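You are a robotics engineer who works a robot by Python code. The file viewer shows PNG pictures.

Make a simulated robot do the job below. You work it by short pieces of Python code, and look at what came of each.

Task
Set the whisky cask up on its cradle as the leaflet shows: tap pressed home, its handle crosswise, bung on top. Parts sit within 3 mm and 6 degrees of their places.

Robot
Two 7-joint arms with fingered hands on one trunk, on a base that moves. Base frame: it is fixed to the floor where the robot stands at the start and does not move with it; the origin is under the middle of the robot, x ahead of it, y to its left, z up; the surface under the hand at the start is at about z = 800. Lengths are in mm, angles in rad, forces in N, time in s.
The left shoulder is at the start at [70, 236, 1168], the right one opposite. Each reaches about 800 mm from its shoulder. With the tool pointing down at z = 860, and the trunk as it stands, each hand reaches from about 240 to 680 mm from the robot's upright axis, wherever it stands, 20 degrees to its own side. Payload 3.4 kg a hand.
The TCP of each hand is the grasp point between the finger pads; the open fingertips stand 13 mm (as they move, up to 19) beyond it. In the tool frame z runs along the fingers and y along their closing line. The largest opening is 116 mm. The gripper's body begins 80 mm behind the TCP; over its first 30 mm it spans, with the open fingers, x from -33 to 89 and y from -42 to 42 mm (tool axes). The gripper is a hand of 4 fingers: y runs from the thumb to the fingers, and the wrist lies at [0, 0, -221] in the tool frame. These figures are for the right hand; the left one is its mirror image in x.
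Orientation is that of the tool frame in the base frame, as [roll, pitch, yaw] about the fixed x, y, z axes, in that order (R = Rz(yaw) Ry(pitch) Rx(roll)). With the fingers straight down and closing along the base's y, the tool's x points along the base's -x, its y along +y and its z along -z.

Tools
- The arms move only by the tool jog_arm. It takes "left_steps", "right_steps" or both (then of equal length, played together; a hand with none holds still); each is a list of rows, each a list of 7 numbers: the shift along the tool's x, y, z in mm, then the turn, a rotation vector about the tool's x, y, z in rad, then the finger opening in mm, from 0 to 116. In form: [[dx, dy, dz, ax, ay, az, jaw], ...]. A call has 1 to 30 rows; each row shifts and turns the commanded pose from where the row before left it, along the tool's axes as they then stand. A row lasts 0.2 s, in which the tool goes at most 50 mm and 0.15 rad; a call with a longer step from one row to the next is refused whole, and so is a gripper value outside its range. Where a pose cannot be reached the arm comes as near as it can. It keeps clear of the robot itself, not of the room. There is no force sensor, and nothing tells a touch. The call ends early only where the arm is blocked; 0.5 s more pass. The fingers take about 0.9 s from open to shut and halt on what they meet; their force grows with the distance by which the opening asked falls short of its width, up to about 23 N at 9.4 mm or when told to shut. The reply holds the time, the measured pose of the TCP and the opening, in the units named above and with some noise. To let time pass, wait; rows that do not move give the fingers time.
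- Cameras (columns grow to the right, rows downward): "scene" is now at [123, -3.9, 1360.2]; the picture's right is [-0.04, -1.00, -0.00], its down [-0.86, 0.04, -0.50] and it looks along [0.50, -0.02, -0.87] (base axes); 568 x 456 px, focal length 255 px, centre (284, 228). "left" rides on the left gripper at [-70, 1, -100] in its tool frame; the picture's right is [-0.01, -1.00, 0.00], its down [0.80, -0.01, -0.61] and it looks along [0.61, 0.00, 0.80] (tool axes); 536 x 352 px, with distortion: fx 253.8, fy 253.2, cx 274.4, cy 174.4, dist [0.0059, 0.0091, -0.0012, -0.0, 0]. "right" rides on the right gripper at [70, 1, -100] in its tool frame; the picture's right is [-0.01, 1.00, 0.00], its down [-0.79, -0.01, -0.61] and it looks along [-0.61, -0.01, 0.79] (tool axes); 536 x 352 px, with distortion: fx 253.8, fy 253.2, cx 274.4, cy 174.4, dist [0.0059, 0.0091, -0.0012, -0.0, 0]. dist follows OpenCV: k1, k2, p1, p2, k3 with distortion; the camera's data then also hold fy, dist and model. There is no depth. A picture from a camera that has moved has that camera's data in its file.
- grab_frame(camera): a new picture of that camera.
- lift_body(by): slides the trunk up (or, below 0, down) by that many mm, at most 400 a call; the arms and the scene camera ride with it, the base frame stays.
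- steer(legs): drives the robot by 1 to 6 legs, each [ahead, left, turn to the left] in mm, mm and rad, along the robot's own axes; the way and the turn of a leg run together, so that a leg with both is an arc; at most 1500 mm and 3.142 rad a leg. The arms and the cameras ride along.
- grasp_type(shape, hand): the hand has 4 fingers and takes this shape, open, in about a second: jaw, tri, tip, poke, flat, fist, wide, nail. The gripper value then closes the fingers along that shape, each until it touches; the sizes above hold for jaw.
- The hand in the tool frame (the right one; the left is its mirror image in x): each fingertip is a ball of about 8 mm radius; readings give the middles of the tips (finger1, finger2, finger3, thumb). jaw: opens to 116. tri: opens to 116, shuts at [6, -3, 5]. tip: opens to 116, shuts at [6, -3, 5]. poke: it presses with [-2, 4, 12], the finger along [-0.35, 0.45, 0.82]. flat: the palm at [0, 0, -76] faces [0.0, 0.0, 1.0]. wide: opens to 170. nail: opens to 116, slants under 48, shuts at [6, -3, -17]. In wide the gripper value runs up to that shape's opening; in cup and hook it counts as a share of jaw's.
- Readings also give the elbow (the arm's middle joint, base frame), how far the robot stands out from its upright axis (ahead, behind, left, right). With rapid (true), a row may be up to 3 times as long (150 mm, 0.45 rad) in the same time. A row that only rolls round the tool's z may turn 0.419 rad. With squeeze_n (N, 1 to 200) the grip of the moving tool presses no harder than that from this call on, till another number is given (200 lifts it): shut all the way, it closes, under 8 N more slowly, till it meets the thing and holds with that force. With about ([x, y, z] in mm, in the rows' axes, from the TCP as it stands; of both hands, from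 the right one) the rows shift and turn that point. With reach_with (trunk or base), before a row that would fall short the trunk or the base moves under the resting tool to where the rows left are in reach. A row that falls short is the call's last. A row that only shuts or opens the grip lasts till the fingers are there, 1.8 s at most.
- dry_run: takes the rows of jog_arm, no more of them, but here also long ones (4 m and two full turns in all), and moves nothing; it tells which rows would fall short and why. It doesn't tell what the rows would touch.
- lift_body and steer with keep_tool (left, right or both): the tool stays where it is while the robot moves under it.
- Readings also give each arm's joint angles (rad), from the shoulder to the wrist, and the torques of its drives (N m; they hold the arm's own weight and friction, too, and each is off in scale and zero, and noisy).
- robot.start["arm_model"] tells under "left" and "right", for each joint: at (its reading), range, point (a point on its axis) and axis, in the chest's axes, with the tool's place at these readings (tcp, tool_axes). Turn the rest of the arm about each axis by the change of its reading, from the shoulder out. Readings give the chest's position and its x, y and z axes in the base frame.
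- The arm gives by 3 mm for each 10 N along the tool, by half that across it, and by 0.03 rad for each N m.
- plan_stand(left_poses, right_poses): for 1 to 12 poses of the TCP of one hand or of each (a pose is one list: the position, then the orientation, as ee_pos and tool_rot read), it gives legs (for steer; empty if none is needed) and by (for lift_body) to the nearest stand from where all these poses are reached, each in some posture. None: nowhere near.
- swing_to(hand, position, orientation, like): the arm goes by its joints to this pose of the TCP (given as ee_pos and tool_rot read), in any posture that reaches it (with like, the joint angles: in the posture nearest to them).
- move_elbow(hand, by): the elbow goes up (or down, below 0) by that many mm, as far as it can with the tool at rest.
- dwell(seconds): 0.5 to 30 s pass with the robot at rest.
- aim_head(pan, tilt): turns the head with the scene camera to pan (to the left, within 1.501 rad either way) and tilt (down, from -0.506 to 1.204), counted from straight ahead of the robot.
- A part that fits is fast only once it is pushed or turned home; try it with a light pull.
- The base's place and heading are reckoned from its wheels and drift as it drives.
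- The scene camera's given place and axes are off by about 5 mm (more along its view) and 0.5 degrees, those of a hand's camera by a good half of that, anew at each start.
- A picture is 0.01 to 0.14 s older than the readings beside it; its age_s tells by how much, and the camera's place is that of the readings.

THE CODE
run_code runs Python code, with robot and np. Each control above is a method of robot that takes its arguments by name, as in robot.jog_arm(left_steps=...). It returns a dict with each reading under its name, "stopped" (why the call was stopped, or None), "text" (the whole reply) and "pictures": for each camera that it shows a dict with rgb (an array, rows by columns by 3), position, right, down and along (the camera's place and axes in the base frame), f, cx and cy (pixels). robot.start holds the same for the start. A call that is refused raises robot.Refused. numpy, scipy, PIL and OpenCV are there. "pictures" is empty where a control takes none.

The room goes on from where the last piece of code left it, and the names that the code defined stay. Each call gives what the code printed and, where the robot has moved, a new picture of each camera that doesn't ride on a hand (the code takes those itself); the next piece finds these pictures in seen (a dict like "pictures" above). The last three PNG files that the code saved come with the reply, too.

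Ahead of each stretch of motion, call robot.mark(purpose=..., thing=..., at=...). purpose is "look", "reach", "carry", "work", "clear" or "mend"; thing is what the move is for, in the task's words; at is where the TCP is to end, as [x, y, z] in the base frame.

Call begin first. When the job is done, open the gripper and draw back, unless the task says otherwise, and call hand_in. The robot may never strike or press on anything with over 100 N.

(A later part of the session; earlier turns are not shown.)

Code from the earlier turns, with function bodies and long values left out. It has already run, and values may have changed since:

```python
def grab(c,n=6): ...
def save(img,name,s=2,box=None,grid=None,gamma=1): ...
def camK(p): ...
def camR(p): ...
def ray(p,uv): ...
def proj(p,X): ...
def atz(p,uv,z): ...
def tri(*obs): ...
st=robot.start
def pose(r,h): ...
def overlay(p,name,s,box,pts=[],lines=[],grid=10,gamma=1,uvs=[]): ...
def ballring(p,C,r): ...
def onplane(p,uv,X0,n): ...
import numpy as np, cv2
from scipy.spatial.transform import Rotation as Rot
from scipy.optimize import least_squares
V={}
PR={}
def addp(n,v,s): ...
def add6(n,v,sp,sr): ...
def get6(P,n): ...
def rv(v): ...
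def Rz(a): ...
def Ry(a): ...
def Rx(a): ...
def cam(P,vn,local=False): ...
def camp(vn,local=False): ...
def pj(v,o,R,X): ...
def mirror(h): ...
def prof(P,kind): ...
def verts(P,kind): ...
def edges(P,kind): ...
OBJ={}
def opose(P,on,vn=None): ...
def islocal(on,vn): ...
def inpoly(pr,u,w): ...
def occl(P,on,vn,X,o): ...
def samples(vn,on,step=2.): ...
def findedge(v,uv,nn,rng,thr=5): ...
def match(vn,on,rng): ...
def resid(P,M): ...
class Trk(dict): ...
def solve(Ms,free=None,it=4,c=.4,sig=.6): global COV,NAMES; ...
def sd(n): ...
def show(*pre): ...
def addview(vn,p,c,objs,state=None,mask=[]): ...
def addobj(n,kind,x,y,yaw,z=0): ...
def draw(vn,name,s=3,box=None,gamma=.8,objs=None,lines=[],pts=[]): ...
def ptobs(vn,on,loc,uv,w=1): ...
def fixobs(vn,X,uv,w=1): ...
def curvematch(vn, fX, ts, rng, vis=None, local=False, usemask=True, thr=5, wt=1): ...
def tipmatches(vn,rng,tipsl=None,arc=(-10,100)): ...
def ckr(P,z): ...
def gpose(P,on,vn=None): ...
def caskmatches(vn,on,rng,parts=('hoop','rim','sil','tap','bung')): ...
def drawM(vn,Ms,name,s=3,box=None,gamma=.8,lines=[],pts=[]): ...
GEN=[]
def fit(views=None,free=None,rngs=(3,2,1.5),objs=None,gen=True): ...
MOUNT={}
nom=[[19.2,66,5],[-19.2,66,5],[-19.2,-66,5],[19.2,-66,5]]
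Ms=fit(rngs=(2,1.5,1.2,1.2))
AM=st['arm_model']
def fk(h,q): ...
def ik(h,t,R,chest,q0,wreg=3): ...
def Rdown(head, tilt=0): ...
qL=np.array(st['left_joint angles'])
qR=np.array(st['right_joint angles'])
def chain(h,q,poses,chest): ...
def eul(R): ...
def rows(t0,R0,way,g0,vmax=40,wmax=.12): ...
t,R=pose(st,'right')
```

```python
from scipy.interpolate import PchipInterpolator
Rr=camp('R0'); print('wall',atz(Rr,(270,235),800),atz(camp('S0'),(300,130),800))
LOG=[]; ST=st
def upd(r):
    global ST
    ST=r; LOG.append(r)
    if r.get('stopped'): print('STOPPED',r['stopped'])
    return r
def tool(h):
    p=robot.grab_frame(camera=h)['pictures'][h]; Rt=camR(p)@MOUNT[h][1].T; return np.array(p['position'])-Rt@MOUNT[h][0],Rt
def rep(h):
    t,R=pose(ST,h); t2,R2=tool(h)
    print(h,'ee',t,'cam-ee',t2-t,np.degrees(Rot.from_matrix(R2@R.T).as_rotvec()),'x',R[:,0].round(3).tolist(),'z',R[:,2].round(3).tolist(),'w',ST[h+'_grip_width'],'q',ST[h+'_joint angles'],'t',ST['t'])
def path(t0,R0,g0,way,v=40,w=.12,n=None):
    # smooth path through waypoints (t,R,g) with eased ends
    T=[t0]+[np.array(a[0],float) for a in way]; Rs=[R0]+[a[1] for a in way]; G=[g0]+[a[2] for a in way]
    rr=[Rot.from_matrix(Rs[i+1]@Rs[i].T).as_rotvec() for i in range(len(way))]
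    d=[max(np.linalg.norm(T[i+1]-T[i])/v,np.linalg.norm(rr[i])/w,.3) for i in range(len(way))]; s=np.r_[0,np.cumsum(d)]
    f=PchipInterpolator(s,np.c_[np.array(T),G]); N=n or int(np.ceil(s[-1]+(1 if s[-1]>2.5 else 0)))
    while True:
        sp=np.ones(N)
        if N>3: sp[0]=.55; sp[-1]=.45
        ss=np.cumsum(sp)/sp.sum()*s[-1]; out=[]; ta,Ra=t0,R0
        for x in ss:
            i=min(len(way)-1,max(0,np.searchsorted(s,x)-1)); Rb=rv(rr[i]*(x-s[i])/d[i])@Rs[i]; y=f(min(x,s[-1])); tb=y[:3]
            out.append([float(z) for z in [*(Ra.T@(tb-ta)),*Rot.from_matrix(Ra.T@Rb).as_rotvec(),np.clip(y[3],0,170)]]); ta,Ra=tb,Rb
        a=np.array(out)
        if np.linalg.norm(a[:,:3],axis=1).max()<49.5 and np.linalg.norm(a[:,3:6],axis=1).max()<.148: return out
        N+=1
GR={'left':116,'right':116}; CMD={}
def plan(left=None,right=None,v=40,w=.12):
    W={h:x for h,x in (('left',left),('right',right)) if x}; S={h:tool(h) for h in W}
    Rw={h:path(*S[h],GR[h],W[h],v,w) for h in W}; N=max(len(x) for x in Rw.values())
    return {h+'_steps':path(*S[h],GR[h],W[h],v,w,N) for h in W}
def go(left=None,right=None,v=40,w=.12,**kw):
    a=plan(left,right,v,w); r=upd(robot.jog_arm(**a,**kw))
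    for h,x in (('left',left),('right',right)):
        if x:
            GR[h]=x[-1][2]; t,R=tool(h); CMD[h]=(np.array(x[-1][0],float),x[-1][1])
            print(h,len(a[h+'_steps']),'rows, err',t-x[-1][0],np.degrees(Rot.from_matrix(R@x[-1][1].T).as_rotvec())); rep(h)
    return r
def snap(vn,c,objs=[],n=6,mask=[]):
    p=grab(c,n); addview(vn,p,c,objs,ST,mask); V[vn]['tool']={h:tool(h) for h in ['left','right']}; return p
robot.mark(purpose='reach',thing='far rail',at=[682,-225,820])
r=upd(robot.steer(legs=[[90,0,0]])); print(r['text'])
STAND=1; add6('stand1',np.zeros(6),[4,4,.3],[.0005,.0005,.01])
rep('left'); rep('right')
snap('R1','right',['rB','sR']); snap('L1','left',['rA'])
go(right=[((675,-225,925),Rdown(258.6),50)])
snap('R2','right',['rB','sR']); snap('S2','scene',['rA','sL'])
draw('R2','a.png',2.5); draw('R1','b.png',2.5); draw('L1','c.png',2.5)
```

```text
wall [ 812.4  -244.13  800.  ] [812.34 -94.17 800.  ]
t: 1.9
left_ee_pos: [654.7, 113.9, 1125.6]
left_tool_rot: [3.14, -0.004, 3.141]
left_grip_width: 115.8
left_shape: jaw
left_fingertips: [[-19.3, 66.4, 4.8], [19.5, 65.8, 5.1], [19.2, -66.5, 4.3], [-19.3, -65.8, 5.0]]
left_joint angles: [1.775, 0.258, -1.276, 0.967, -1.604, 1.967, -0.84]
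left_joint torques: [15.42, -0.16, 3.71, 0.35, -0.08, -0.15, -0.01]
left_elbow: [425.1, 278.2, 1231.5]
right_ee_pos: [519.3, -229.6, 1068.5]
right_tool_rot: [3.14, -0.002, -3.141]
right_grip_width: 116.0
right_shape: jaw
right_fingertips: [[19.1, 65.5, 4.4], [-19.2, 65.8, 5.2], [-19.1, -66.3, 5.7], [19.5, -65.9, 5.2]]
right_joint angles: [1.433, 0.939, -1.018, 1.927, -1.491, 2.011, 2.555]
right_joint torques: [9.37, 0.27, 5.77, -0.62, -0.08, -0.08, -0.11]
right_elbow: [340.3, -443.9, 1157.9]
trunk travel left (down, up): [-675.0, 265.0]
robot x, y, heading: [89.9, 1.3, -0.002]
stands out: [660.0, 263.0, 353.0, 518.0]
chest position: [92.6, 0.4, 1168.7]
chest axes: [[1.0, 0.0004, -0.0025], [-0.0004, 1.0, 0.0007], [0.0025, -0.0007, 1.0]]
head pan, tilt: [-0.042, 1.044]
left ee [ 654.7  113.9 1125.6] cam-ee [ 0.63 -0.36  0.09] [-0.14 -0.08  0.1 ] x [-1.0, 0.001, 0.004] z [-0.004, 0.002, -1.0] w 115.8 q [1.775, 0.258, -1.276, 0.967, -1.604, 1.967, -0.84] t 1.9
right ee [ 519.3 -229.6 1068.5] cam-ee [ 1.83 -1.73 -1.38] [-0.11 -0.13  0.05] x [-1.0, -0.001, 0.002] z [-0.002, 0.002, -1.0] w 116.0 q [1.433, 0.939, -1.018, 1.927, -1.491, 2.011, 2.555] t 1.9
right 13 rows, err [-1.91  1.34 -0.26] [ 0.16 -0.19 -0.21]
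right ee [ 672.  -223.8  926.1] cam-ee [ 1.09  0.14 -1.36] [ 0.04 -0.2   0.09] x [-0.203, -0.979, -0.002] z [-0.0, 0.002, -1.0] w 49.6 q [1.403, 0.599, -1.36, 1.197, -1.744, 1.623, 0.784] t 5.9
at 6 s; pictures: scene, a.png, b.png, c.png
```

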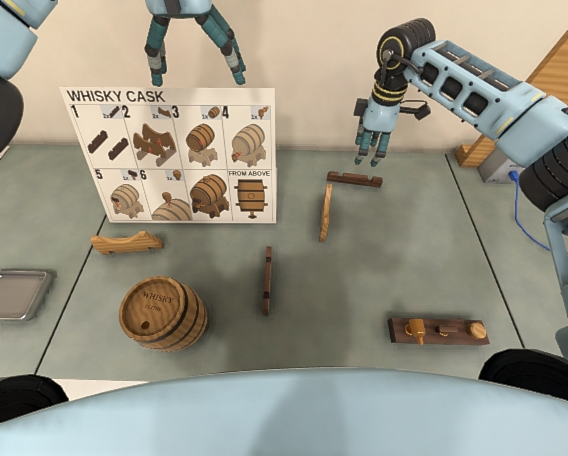

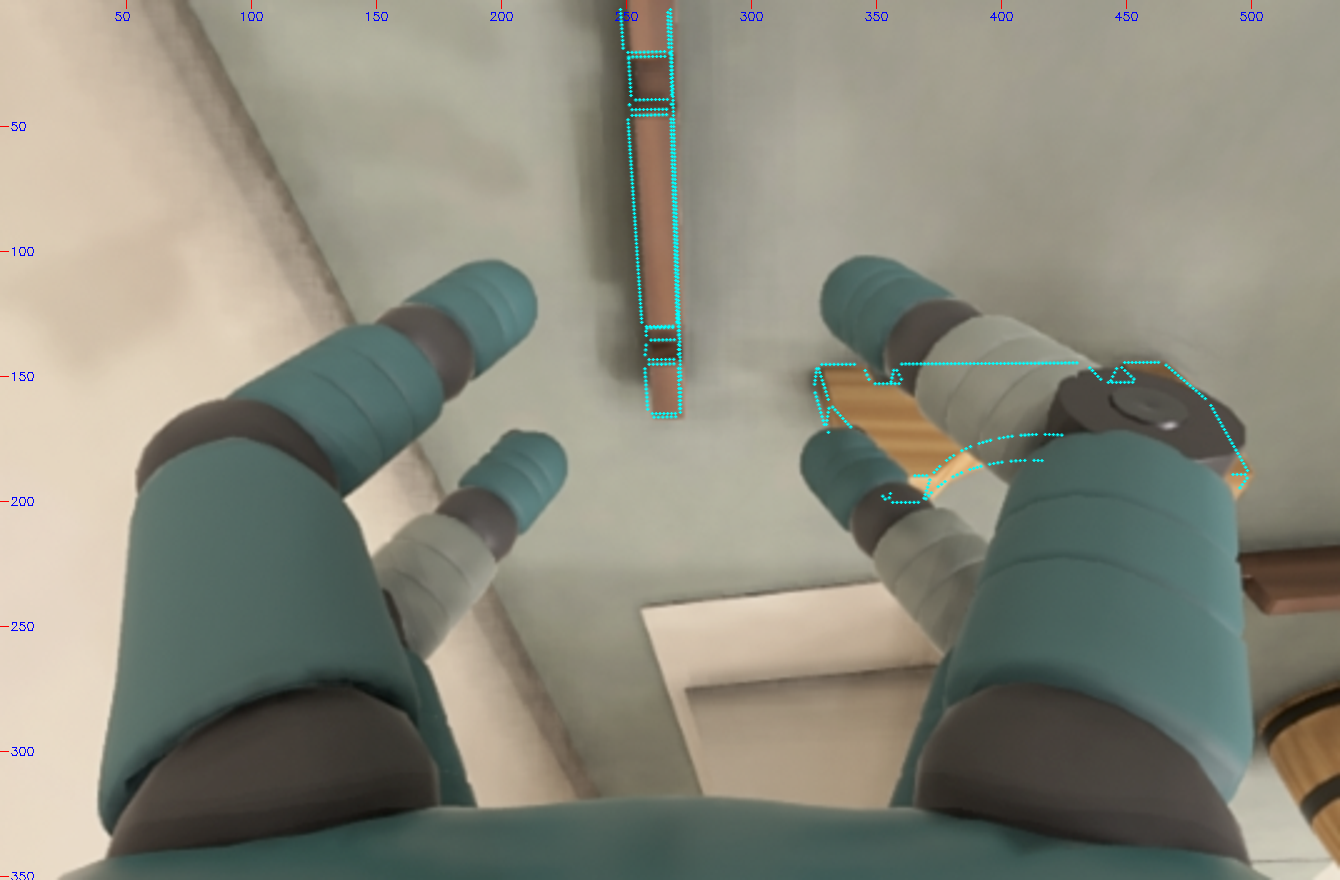

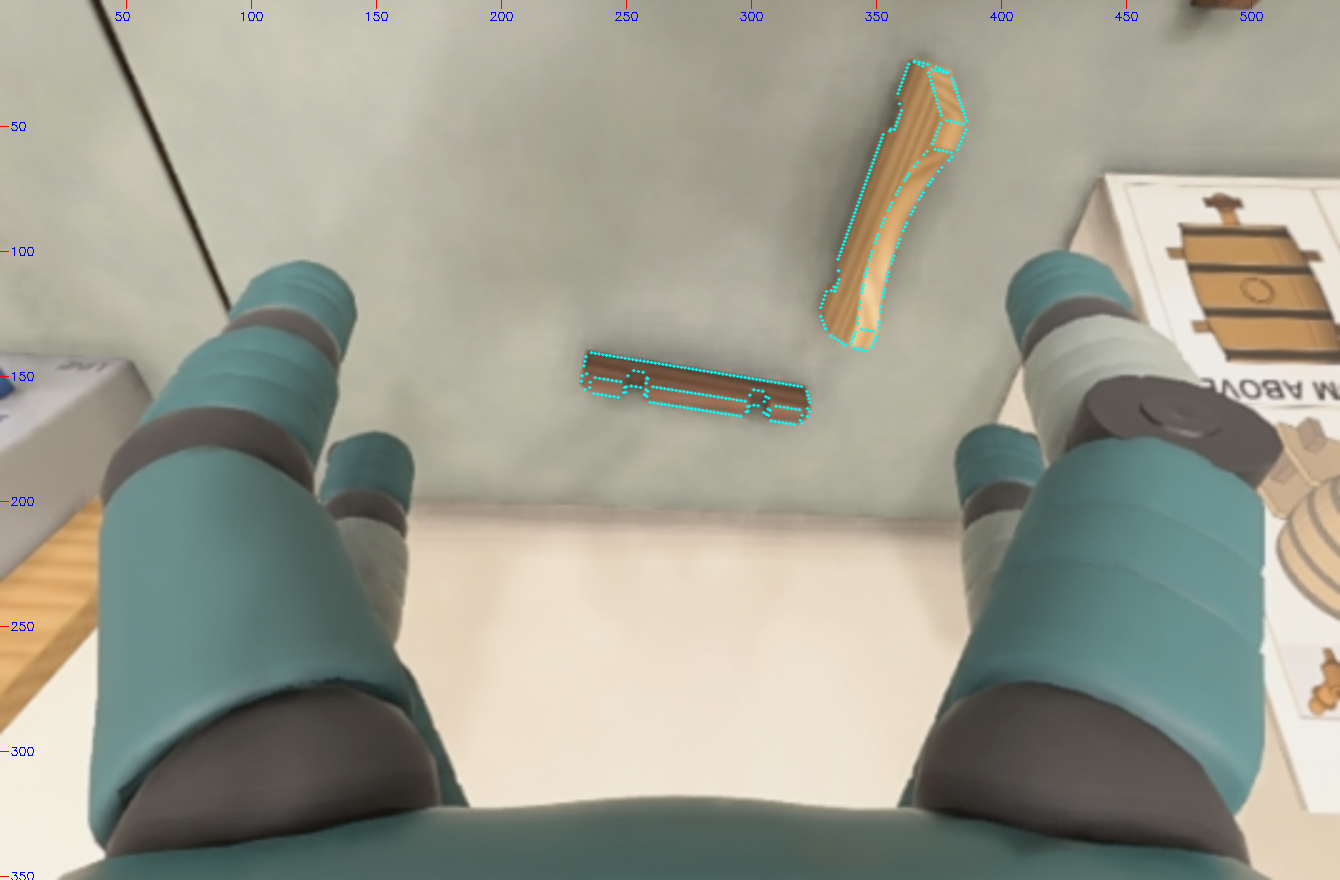

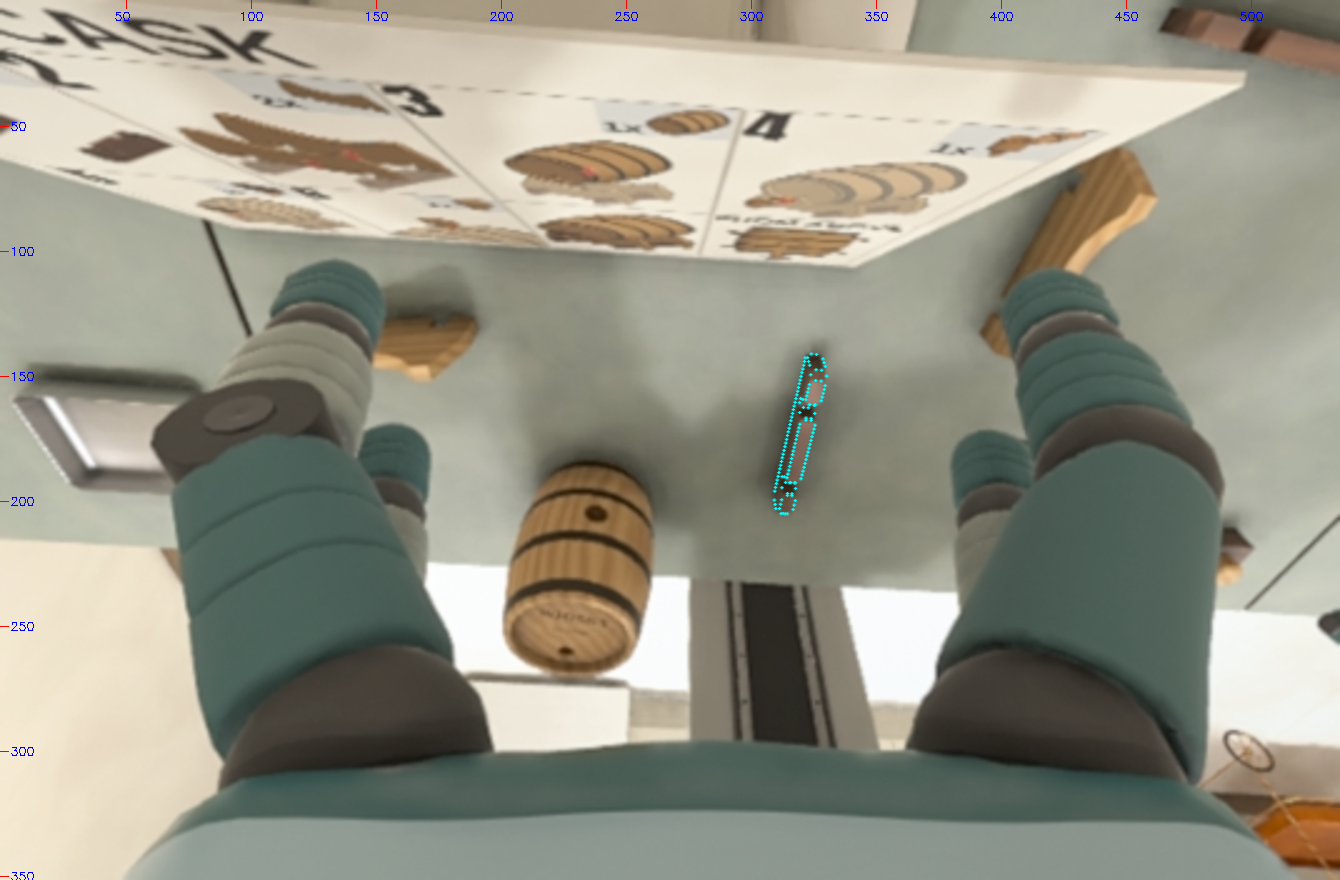

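```python
V['R2']['objs']=['rB']; V['S2']['objs']=['rA','sL','rB','sR']
print(ST['right_fingertips'])
GEN.append(('R2','tips',lambda r:tipmatches('R2',r+1.5,[[19.2,32.8,5],[-19.2,32.8,5],[-19.2,-32.8,5],[19.2,-32.8,5]],(-10,90))))
for vn in ['S2','L1']: GEN.append((vn,'ck',lambda r,vn=vn:caskmatches(vn,'ck',r)))
Ms=fit(rngs=(3,2,1.5,1.2))
show('cam_scene','cam_left','cam_right','stand1','rA','rB','sL','sR','ck','zt','r_','s_','c_','tip','v_R1','v_R2')
drawM('R2',Ms,'a.png',5,(170,0,370,200)); drawM('S2',Ms,'b.png',3.5,(80,160,460,360))
save(V['S2']['p'],'c.png',10,(380,300,500,360),10,.8)
```

```text
[[19.4, 31.6, 3.9], [-19.4, 31.7, 3.8], [-18.7, -31.5, 4.6], [18.8, -32.7, 4.5]]
cam_scene [-0.33 -0.34  4.69] [0.17 0.5  0.04] +- [0.91 1.02 0.86] [0.09 0.1  0.1 ]
cam_left [-0.51  0.62 -4.09] [-0.27  0.03 -0.18] +- [0.3  0.32 0.42] [0.09 0.1  0.08]
cam_right [0.44 0.77 1.56] [0.01 0.08 0.21] +- [0.26 0.34 0.41] [0.11 0.09 0.08]
stand1 [ 1.65 -0.29  0.07] [0.01 0.01 0.02] +- [0.45 0.51 0.25] [0.03 0.03 0.07]
rA [405.53  20.76   0.  ] [ 0.    0.   -4.12] +- [0.55 0.5  0.  ] [0.   0.   0.14]
rB [ 681.73 -224.78    0.  ] [ 0.    0.   78.62] +- [0.58 0.6  0.  ] [0.   0.   0.13]
sL [497.86 340.47   0.  ] [ 0.    0.   94.17] +- [0.7  0.91 0.  ] [0.   0.   0.15]
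sR [ 567.14 -127.2     0.  ] [  0.     0.   -11.98] +- [0.45 0.45 0.  ] [0.   0.   0.13]
ck [322.59 196.96   0.  ] [  0.     0.   -14.57] +- [0.72 0.65 0.  ] [0.   0.   0.24]
zt=799.98(0.88)
r_L=149.83(0.45) r_H=29.45(0.18) r_c=5.82(0.36) r_s=40.29(0.15) r_n=12.99(0.28) r_d=15.19(0.34) r_k=0.58(0.22) r_T=11.64(0.09)
s_W=139.70(0.48) s_h1=28.65(0.89) s_Wh=112.11(0.46) s_H=69.28(0.33) s_a=44.48(0.20) s_lo=47.64(0.31) s_s=45.05(0.32) s_n=12.93(0.63) s_d=14.82(0.54) s_k=1.41(0.47) s_T=11.73(0.11)
c_R=57.75(0.14) c_r=48.64(0.17) c_h=74.99(0.24) c_ri=43.79(0.16) c_z1=19.25(0.17) c_z2=28.75(0.17) c_z3=61.08(0.20) c_z4=70.95(0.25) c_e=28.02(0.20) c_rt=5.85(0.13) c_zh=67.09(0.31) c_rb=8.89(0.19)
tip_r=7.66(0.18)
v_R1 [-0.02  0.11 -0.02] [0.04 0.03 0.02] +- [0.28 0.28 0.28] [0.07 0.06 0.07]
v_R2 [-0.01 -0.05  0.01] [-0.01  0.05 -0.  ] +- [0.28 0.28 0.29] [0.08 0.08 0.08]
at 6 s; pictures: a.png, b.png, c.png
```

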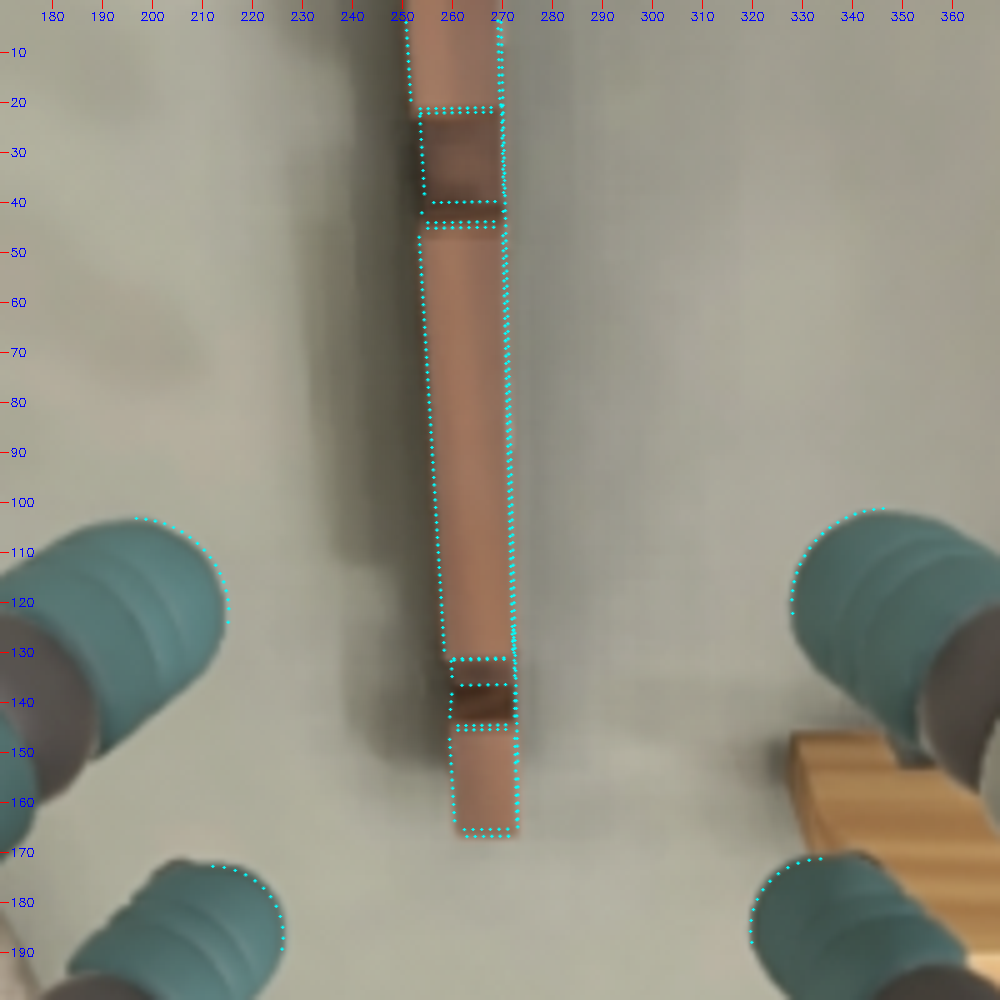

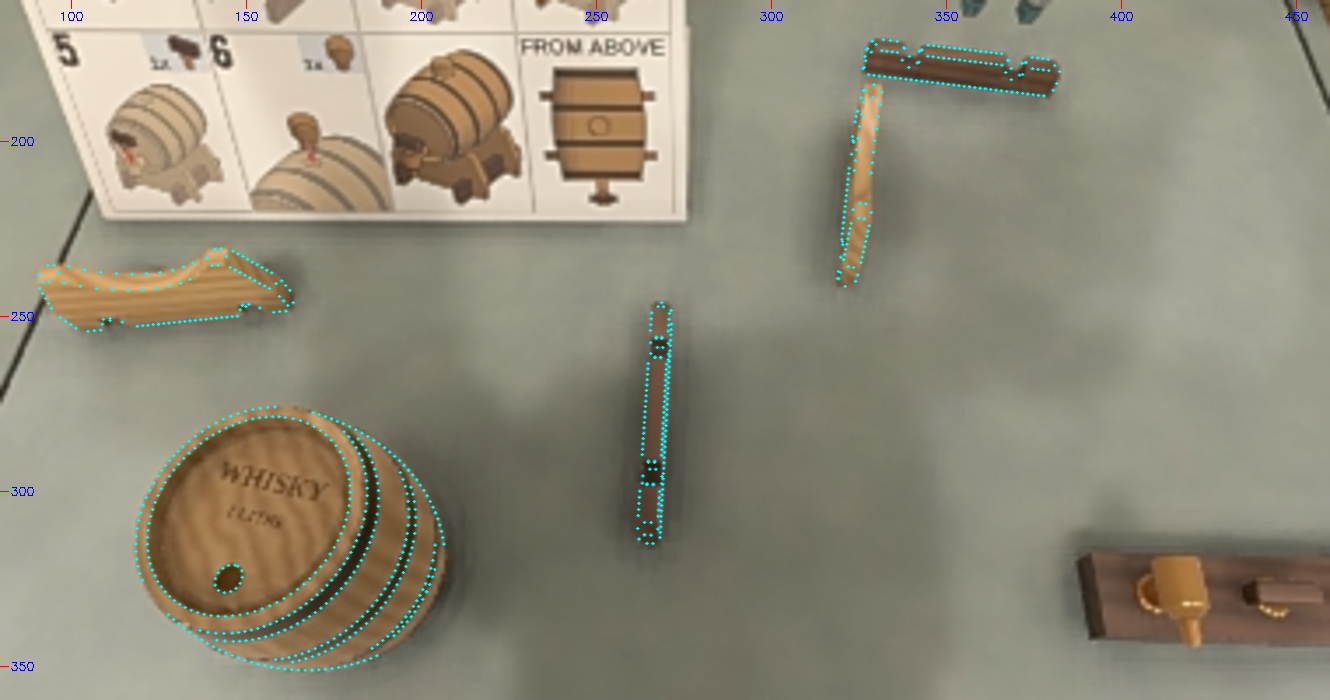

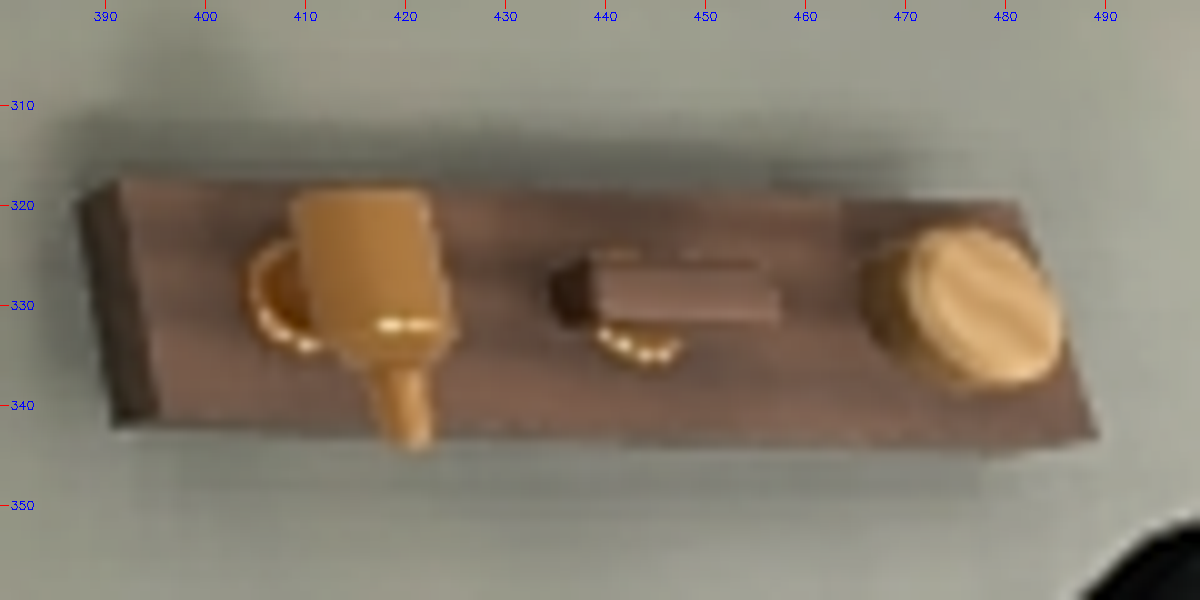

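```python
addp('r_k',1.5,.1)
def w2r(t,R=None):
    s=get6(PR,'stand%d'%STAND); c0=np.array([400,0,800.]); Rs=rv(s[3:]); tt=Rs.T@(np.array(t,float)-s[:3]-c0)+c0
    return tt if R is None else (tt,Rs.T@R)
def r2w(t,R):
    s=get6(PR,'stand%d'%STAND); c0=np.array([400,0,800.]); Rs=rv(s[3:]); return Rs@(np.array(t,float)-c0)+c0+s[:3],Rs@R
def grip(h,g,**kw):
    r=upd(robot.jog_arm(**{h+'_steps':[[0,0,0,0,0,0,g]]},**kw)); GR[h]=g; rep(h); print(ST[h+'_fingertips'])
t,R=opose(PR,'rB'); tg,Rg=w2r(t+[0,0,23],Rdown(np.degrees(PR['rB.5'])+180))
robot.mark(purpose='reach',thing='far rail',at=list(tg))
go(right=[(tg+[0,0,35],Rg,38),(tg,Rg,30)],v=28)
snap('R3','right',['rB']); Ms=fit(['R3'],free=['v_R3'],rngs=(2,1.5)); show('v_R3')
draw('R3','a.png',2.5)
```

```text
right 5 rows, err [-0.64 -0.88 16.21] [-0.01  0.77  0.19]
right ee [ 678.5 -223.1  839.1] cam-ee [ 0.86 -2.35  0.1 ] [-0.1   0.04  0.03] x [-0.195, -0.981, 0.001] z [-0.013, 0.001, -1.0] w 29.7 q [1.279, 0.494, -1.405, 0.988, -1.791, 1.463, 0.682] t 7.6
v_R3 [ 0.04 -0.02 -0.05] [-0.01 -0.01  0.04] +- [0.17 0.21 0.27] [0.07 0.08 0.07]
at 8 s; pictures: scene, a.png
```

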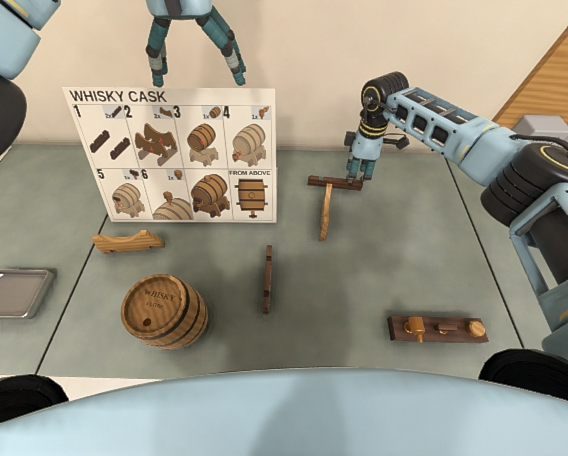

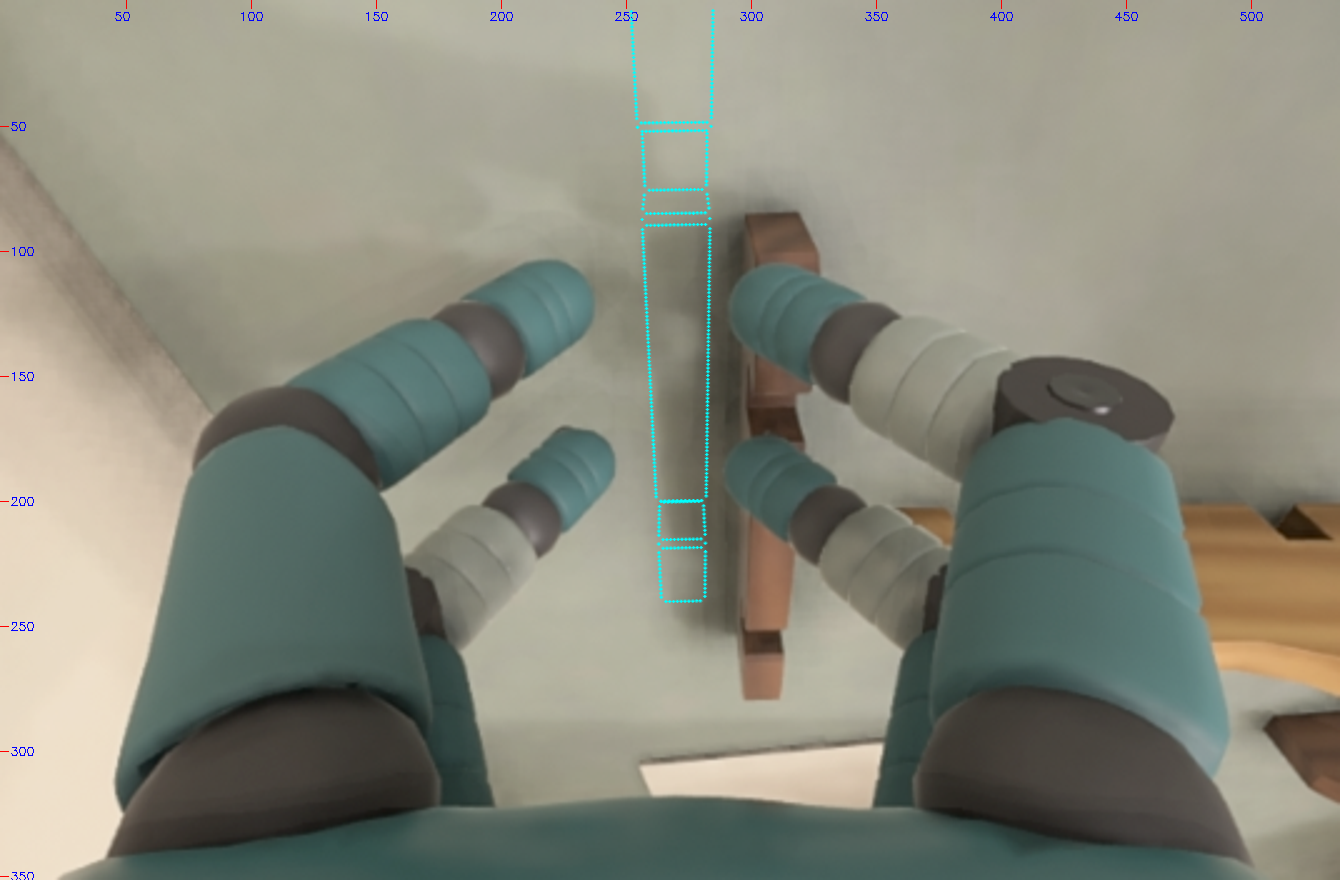

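```python
print(ST['text'])
snap('S3','scene',['rA','sL','sR']); snap('L3','left',['rA'])
S=camp('S3'); Rr=camp('R3')
print(atz(Rr,(308.5,85),800),atz(Rr,(304.5,279),830))
a=atz(Rr,(304.5,252),830); print(a)
addobj('rB2','rail',673,-171,78.6); V['R3']['objs']=['rB2']; V['S3']['objs']+=['rB2']
add6('v_R3',np.zeros(6),.3,.0015)
draw('R3','a.png',4,(230,60,400,300)); draw('S3','b.png',8,(290,140,400,250))
```

```text
t: 7.6
left_ee_pos: [652.6, 114.4, 1125.0]
left_tool_rot: [-3.141, -0.002, 3.141]
left_grip_width: 115.8
left_shape: jaw
left_fingertips: [[-19.3, 66.4, 4.8], [19.5, 65.8, 5.1], [19.2, -66.5, 4.3], [-19.3, -65.8, 5.0]]
left_joint angles: [1.766, 0.257, -1.279, 0.96, -1.607, 1.96, -0.846]
left_joint torques: [15.26, 0.12, 4.04, 0.27, -0.05, -0.12, -0.02]
left_elbow: [423.8, 278.9, 1233.2]
right_ee_pos: [678.5, -223.1, 839.1]
right_tool_rot: [3.129, -0.001, -1.767]
right_grip_width: 29.7
right_shape: jaw
right_fingertips: [[18.3, 17.0, 0.8], [-19.7, 15.8, 0.9], [-19.0, -21.6, 5.3], [19.3, -23.0, 4.8]]
right_joint angles: [1.279, 0.494, -1.405, 0.988, -1.791, 1.463, 0.682]
right_joint torques: [-2.9, -1.3, -2.71, -0.3, 0.2, -0.91, -0.01]
right_elbow: [404.1, -338.6, 1103.0]
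right joints allow a turn about the tool's z of: [2.269, -3.665]
trunk travel left (down, up): [-675.0, 265.0]
robot x, y, heading: [89.8, 1.3, -0.002]
stands out: [658.0, 263.0, 354.0, 408.0]
chest position: [89.1, 1.0, 1172.2]
chest axes: [[1.0, 0.0001, 0.0014], [-0.0001, 1.0, -0.0007], [-0.0014, 0.0007, 1.0]]
head pan, tilt: [-0.042, 1.044]
[ 656.5  -244.65  800.  ] [ 680.99 -105.24  830.  ]
[ 676.28 -139.8   830.  ]
at 8 s; pictures: a.png, b.png
```

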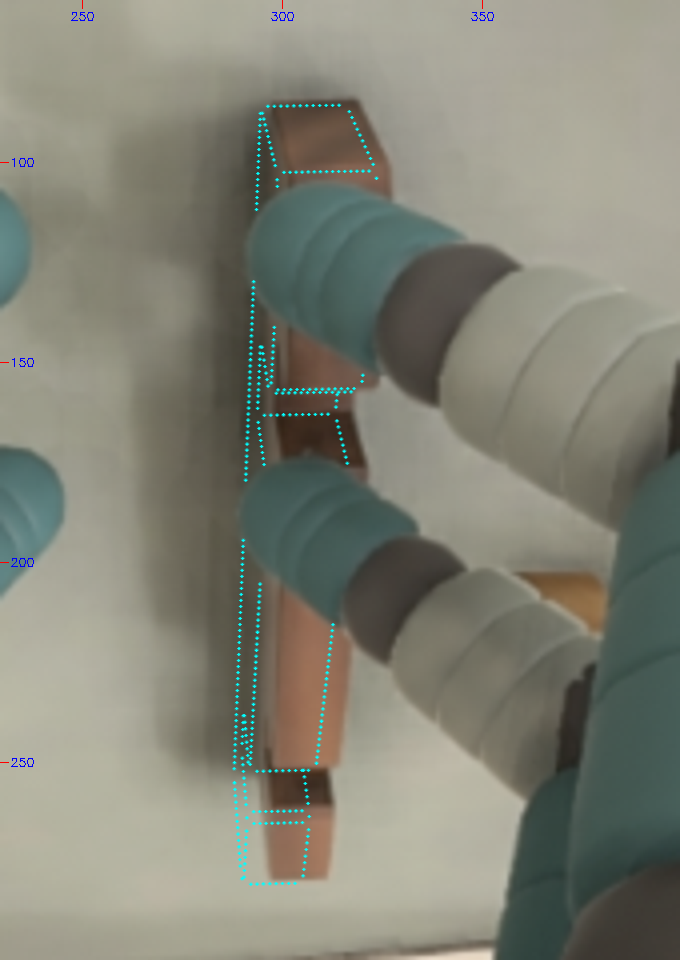

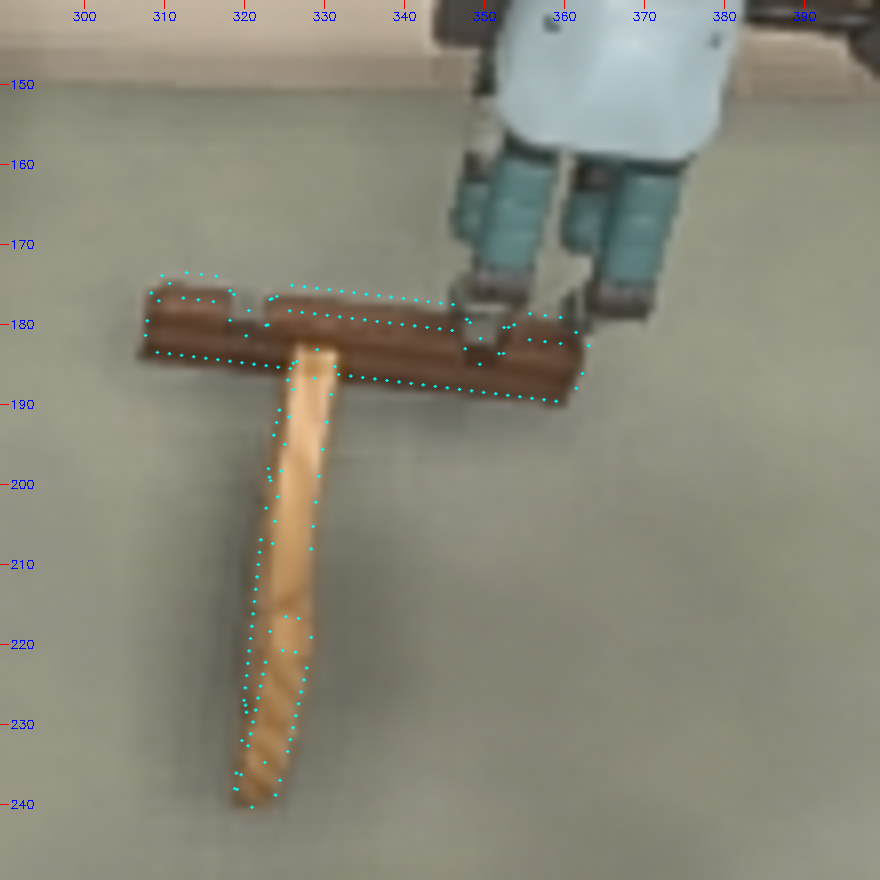

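```python
PR['rB2.0']=670; PR['rB2.5']=np.radians(79.8)
Ms=fit(['R3','S3'],free=['v_R3','v_S3','rB2'],rngs=(3,2,1.5)); show('rB2','v_R3','v_S3')
t,R=opose(PR,'rB2'); tg,Rg=w2r(t+R@[-40,0,23],Rdown(np.degrees(PR['rB2.5'])+180)); print(tg)
robot.mark(purpose='mend',thing='far rail',at=list(tg))
t0,R0_=tool('right')
go(right=[(t0+[0,0,28],R0_,32),(tg+[0,0,55],Rg,36)],v=22)
snap('R4','right',['rB2']); snap('S4','scene',['rA','sL','sR','rB2'])
Ms=fit(['R4','S4'],free=['v_R4','v_S4','rB2'],rngs=(3,2,1.5)); show('rB2','v_R4','v_S4')
draw('R4','a.png',2.5)
```

```text
rB2 [ 669.63 -170.79    0.  ] [ 0.    0.   80.08] +- [0.34 0.32 0.  ] [0.  0.  0.1]
v_R3 [0.01 0.13 0.01] [ 0.04 -0.05  0.  ] +- [0.28 0.28 0.21] [0.06 0.08 0.08]
v_S3 [-0.   -0.03  0.05] [-0.01 -0.01 -0.02] +- [0.28 0.28 0.27] [0.03 0.03 0.04]
[ 661.02 -209.98  822.98]
right 3 rows, err [  1.13  -0.71 -15.39] [-0.26 -0.43 -0.01]
right ee [ 659.4 -209.1  864.5] cam-ee [ 2.76 -1.59 -1.91] [-0.15 -0.14 -0.03] x [-0.172, -0.985, 0.001] z [0.005, -0.002, -1.0] w 36.5 q [1.3, 0.592, -1.4, 1.237, -1.798, 1.508, 0.806] t 8.9
rB2 [ 671.29 -170.42    0.  ] [ 0.    0.   79.09] +- [0.37 0.38 0.  ] [0.   0.   0.18]
v_R4 [-0.09  0.06 -0.03] [0.01 0.01 0.02] +- [0.29 0.29 0.29] [0.08 0.08 0.08]
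v_S4 [-0.01 -0.01  0.06] [-0.03 -0.03  0.02] +- [0.28 0.28 0.28] [0.03 0.03 0.04]
at 9 s; pictures: scene, a.png
```

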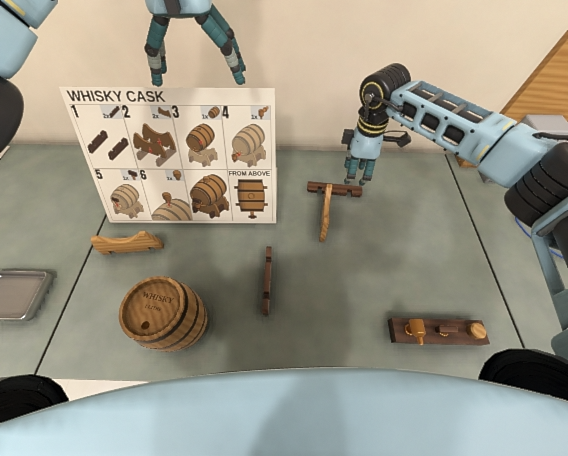

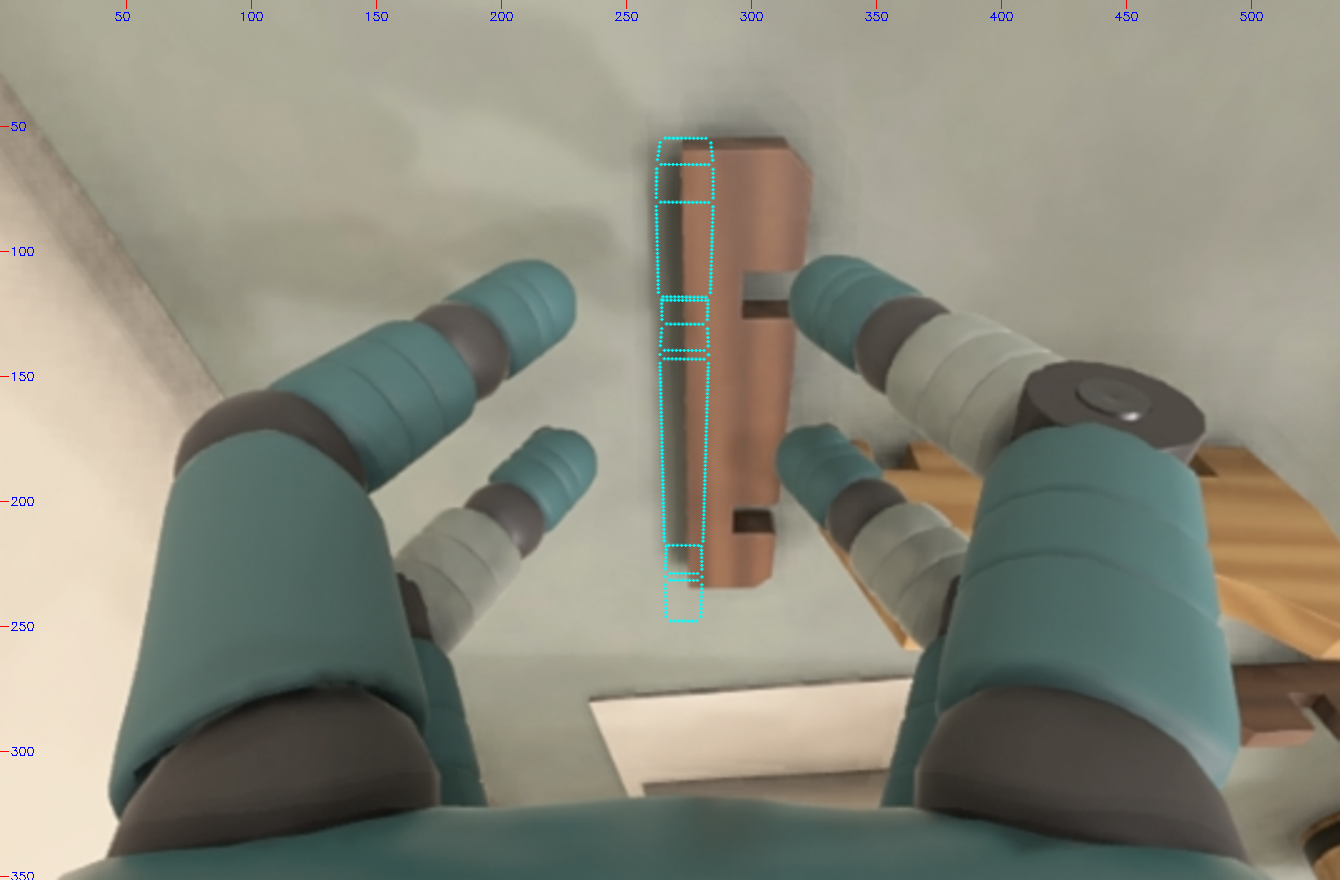

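```python
Rr=camp('R4'); a=atz(Rr,(272.5,59),812); b=atz(Rr,(275,234.5),812); print(a,b,np.linalg.norm(a-b))
c=(a+b)/2
OBJ['rB3']=dict(kind='rail'); add6('rB3',[c[0],c[1],6,-np.pi/2,0,np.arctan2(*(b-a)[[1,0]])],[20,20,0],[0,0,.2])
V['R4']['objs']=['rB3']; V['S4']['objs']=['rA','sL','sR','rB3']; add6('v_R4',np.zeros(6),.3,.0015)
Ms=fit(['R4','S4'],free=['v_R4','v_S4','rB3'],rngs=(3,2,1.5)); show('rB3','v_R4','v_S4')
draw('R4','a.png',4.5,(210,40,400,260))
ch=np.array(ST['chest position']); qR=np.array(ST['right_joint angles']); qL=np.array(ST['left_joint angles'])
for th in [45,60,75,90]:
    print(th); C=np.array([410,-60,960.])
    Rr_=Rx(np.radians(th))@Rdown(180); Rl_=Rx(np.radians(th-90))@Rdown(180)
    chain('right',qR,[('up',(600,-230,920),Rdown(250)),('ho',C+[-40,0,0],Rr_)],ch)
    chain('left',qL,[('ho',C+[40,0,0],Rl_),('put',(439,-72,823),Rdown(175.8))],ch)
```

```text
[ 657.64 -244.48  812.  ] [683.36 -98.44 812.  ] 148.29458228849379
rB3 [ 670.71 -169.74    6.  ] [-90.     0.    80.15] +- [0.35 0.3  0.  ] [0.  0.  0.1]
v_R4 [-0.08  0.16  0.15] [ 0.16 -0.01  0.02] +- [0.28 0.27 0.21] [0.07 0.08 0.08]
v_S4 [-0.03 -0.02  0.09] [-0.03 -0.03  0.01] +- [0.28 0.28 0.27] [0.03 0.03 0.04]
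45
   right up [ 1.33  0.83 -1.34  1.62 -1.73  1.63  1.11] err 0.0 elbow [ 361. -418. 1128.] ext 440
   right ho [ 1.01  1.29 -1.25  2.51 -1.43  0.86  2.6 ] err 11.9 elbow [ 252. -490. 1123.] ext 235
   left ho [ 1.13  0.68 -1.32  2.15 -1.72  0.95 -0.21] err 0.0 elbow [ 371.  389. 1079.] ext 326
   left put [ 1.27  0.08 -1.68  1.65 -1.88  1.47 -0.04] err 0.0 elbow [ 422.  230. 1085.] ext 435
60
   right up [ 1.33  0.83 -1.34  1.62 -1.73  1.63  1.11] err 0.0 elbow [ 361. -418. 1128.] ext 440
   right ho [ 0.87  1.45 -1.31  2.51 -1.11  0.56  2.11] err 1.4 elbow [ 212. -503. 1137.] ext 235
   left ho [ 1.34  0.53 -1.42  2.07 -1.7   1.17 -0.06] err 0.0 elbow [ 406.  351. 1118.] ext 345
   left put [ 1.32  0.07 -1.74  1.65 -1.83  1.41 -0.02] err 0.0 elbow [ 426.  228. 1099.] ext 435
75
   right up [ 1.33  0.83 -1.34  1.62 -1.73  1.63  1.11] err 0.0 elbow [ 361. -418. 1128.] ext 440
   right ho [ 0.65  1.45 -1.28  2.4  -0.5   0.53  1.37] err 0.5 elbow [ 203. -503. 1128.] ext 263
   left ho [ 1.52  0.34 -1.51  1.93 -1.61  1.37  0.02] err 0.0 elbow [ 428.  301. 1158.] ext 376
   left put [ 1.38  0.06 -1.79  1.65 -1.78  1.36 -0.01] err 0.0 elbow [ 429.  225. 1112.] ext 435
90
   right up [ 1.33  0.83 -1.34  1.62 -1.73  1.63  1.11] err 0.0 elbow [ 361. -418. 1128.] ext 440
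   right ho [ 0.42  1.36 -1.19  2.26 -0.12  0.69  0.89] err 0.1 elbow [ 204. -497. 1099.] ext 300
   left ho [ 1.64  0.13 -1.6   1.75 -1.5   1.54  0.04] err 0.0 elbow [ 435.  244. 1189.] ext 415
   left put [ 1.43  0.04 -1.83  1.65 -1.73  1.32 -0.  ] err 0.0 elbow [ 431.  222. 1125.] ext 435
at 9 s; pictures: a.png
```

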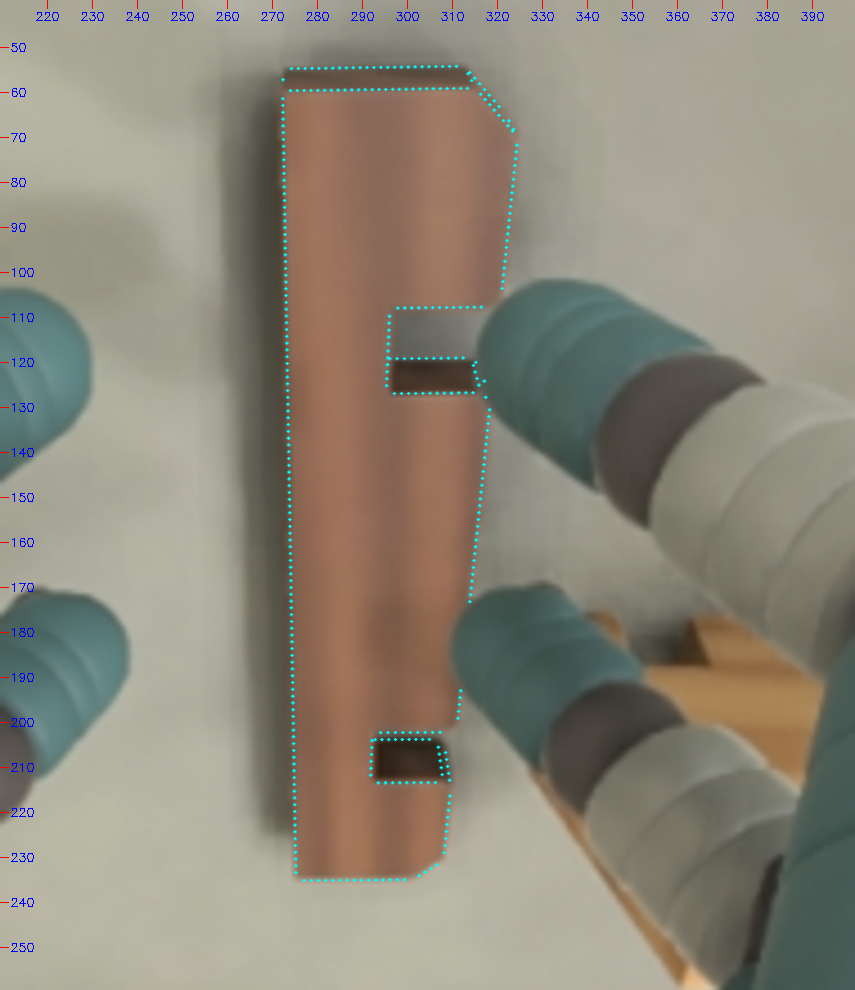

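```python
def plan(left=None,right=None,v=40,w=.12,fromcmd=()):
    W={h:x for h,x in (('left',left),('right',right)) if x}; S={h:(CMD[h] if h in fromcmd else tool(h)) for h in W}
    Rw={h:path(*S[h],GR[h],W[h],v,w) for h in W}; N=max(len(x) for x in Rw.values())
    return {h+'_steps':path(*S[h],GR[h],W[h],v,w,N) for h in W}
def go(left=None,right=None,v=40,w=.12,fromcmd=(),**kw):
    a=plan(left,right,v,w,fromcmd); r=upd(robot.jog_arm(**a,**kw))
    for h,x in (('left',left),('right',right)):
        if x:
            GR[h]=x[-1][2]; t,R=tool(h); CMD[h]=(np.array(x[-1][0],float),x[-1][1])
            print(h,len(a[h+'_steps']),'rows, err',t-x[-1][0],np.degrees(Rot.from_matrix(R@x[-1][1].T).as_rotvec())); rep(h)
    return r
def rep(h):
    t2,R=tool(h)
    print(' ',h,'at',t2,'w',ST[h+'_grip_width'],'q',ST[h+'_joint angles'],'tau',ST[h+'_joint torques'],'t',ST['t'])
t,R=opose(PR,'rB3'); tg,Rg=w2r(t+R@[-40,0,15]+[0,0,8],Rdown(np.degrees(PR['rB3.5'])+180)); print(tg)
robot.mark(purpose='mend',thing='far rail',at=list(tg))
go(right=[(tg+[0,0,22],Rg,48),(tg,Rg,46)],v=12)
print(ST['right_fingertips'])
snap('R5','right',['rB3']); Ms=fit(['R5'],free=['v_R5'],rngs=(2,1.5)); show('v_R5')
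draw('R5','a.png',2.5)
```

```text
[ 647.38 -206.37  813.98]
right 6 rows, err [ 0.07  1.28 -0.46] [ 0.31 -0.25 -0.02]
  right at [ 647.45 -205.09  813.52] w 45.7 q [1.213, 0.599, -1.428, 1.255, -1.833, 1.414, 0.829] tau [11.94, 1.08, 6.09, 0.55, 0.03, -0.1, -0.12] t 10.7
[[18.8, 30.6, 4.6], [-19.8, 31.8, 4.9], [-19.2, -31.0, 4.9], [18.7, -30.3, 5.4]]
v_R5 [-0.49 -0.58 -0.12] [0.09 0.04 0.02] +- [0.15 0.09 0.17] [0.06 0.08 0.04]
at 11 s; pictures: scene, a.png
```

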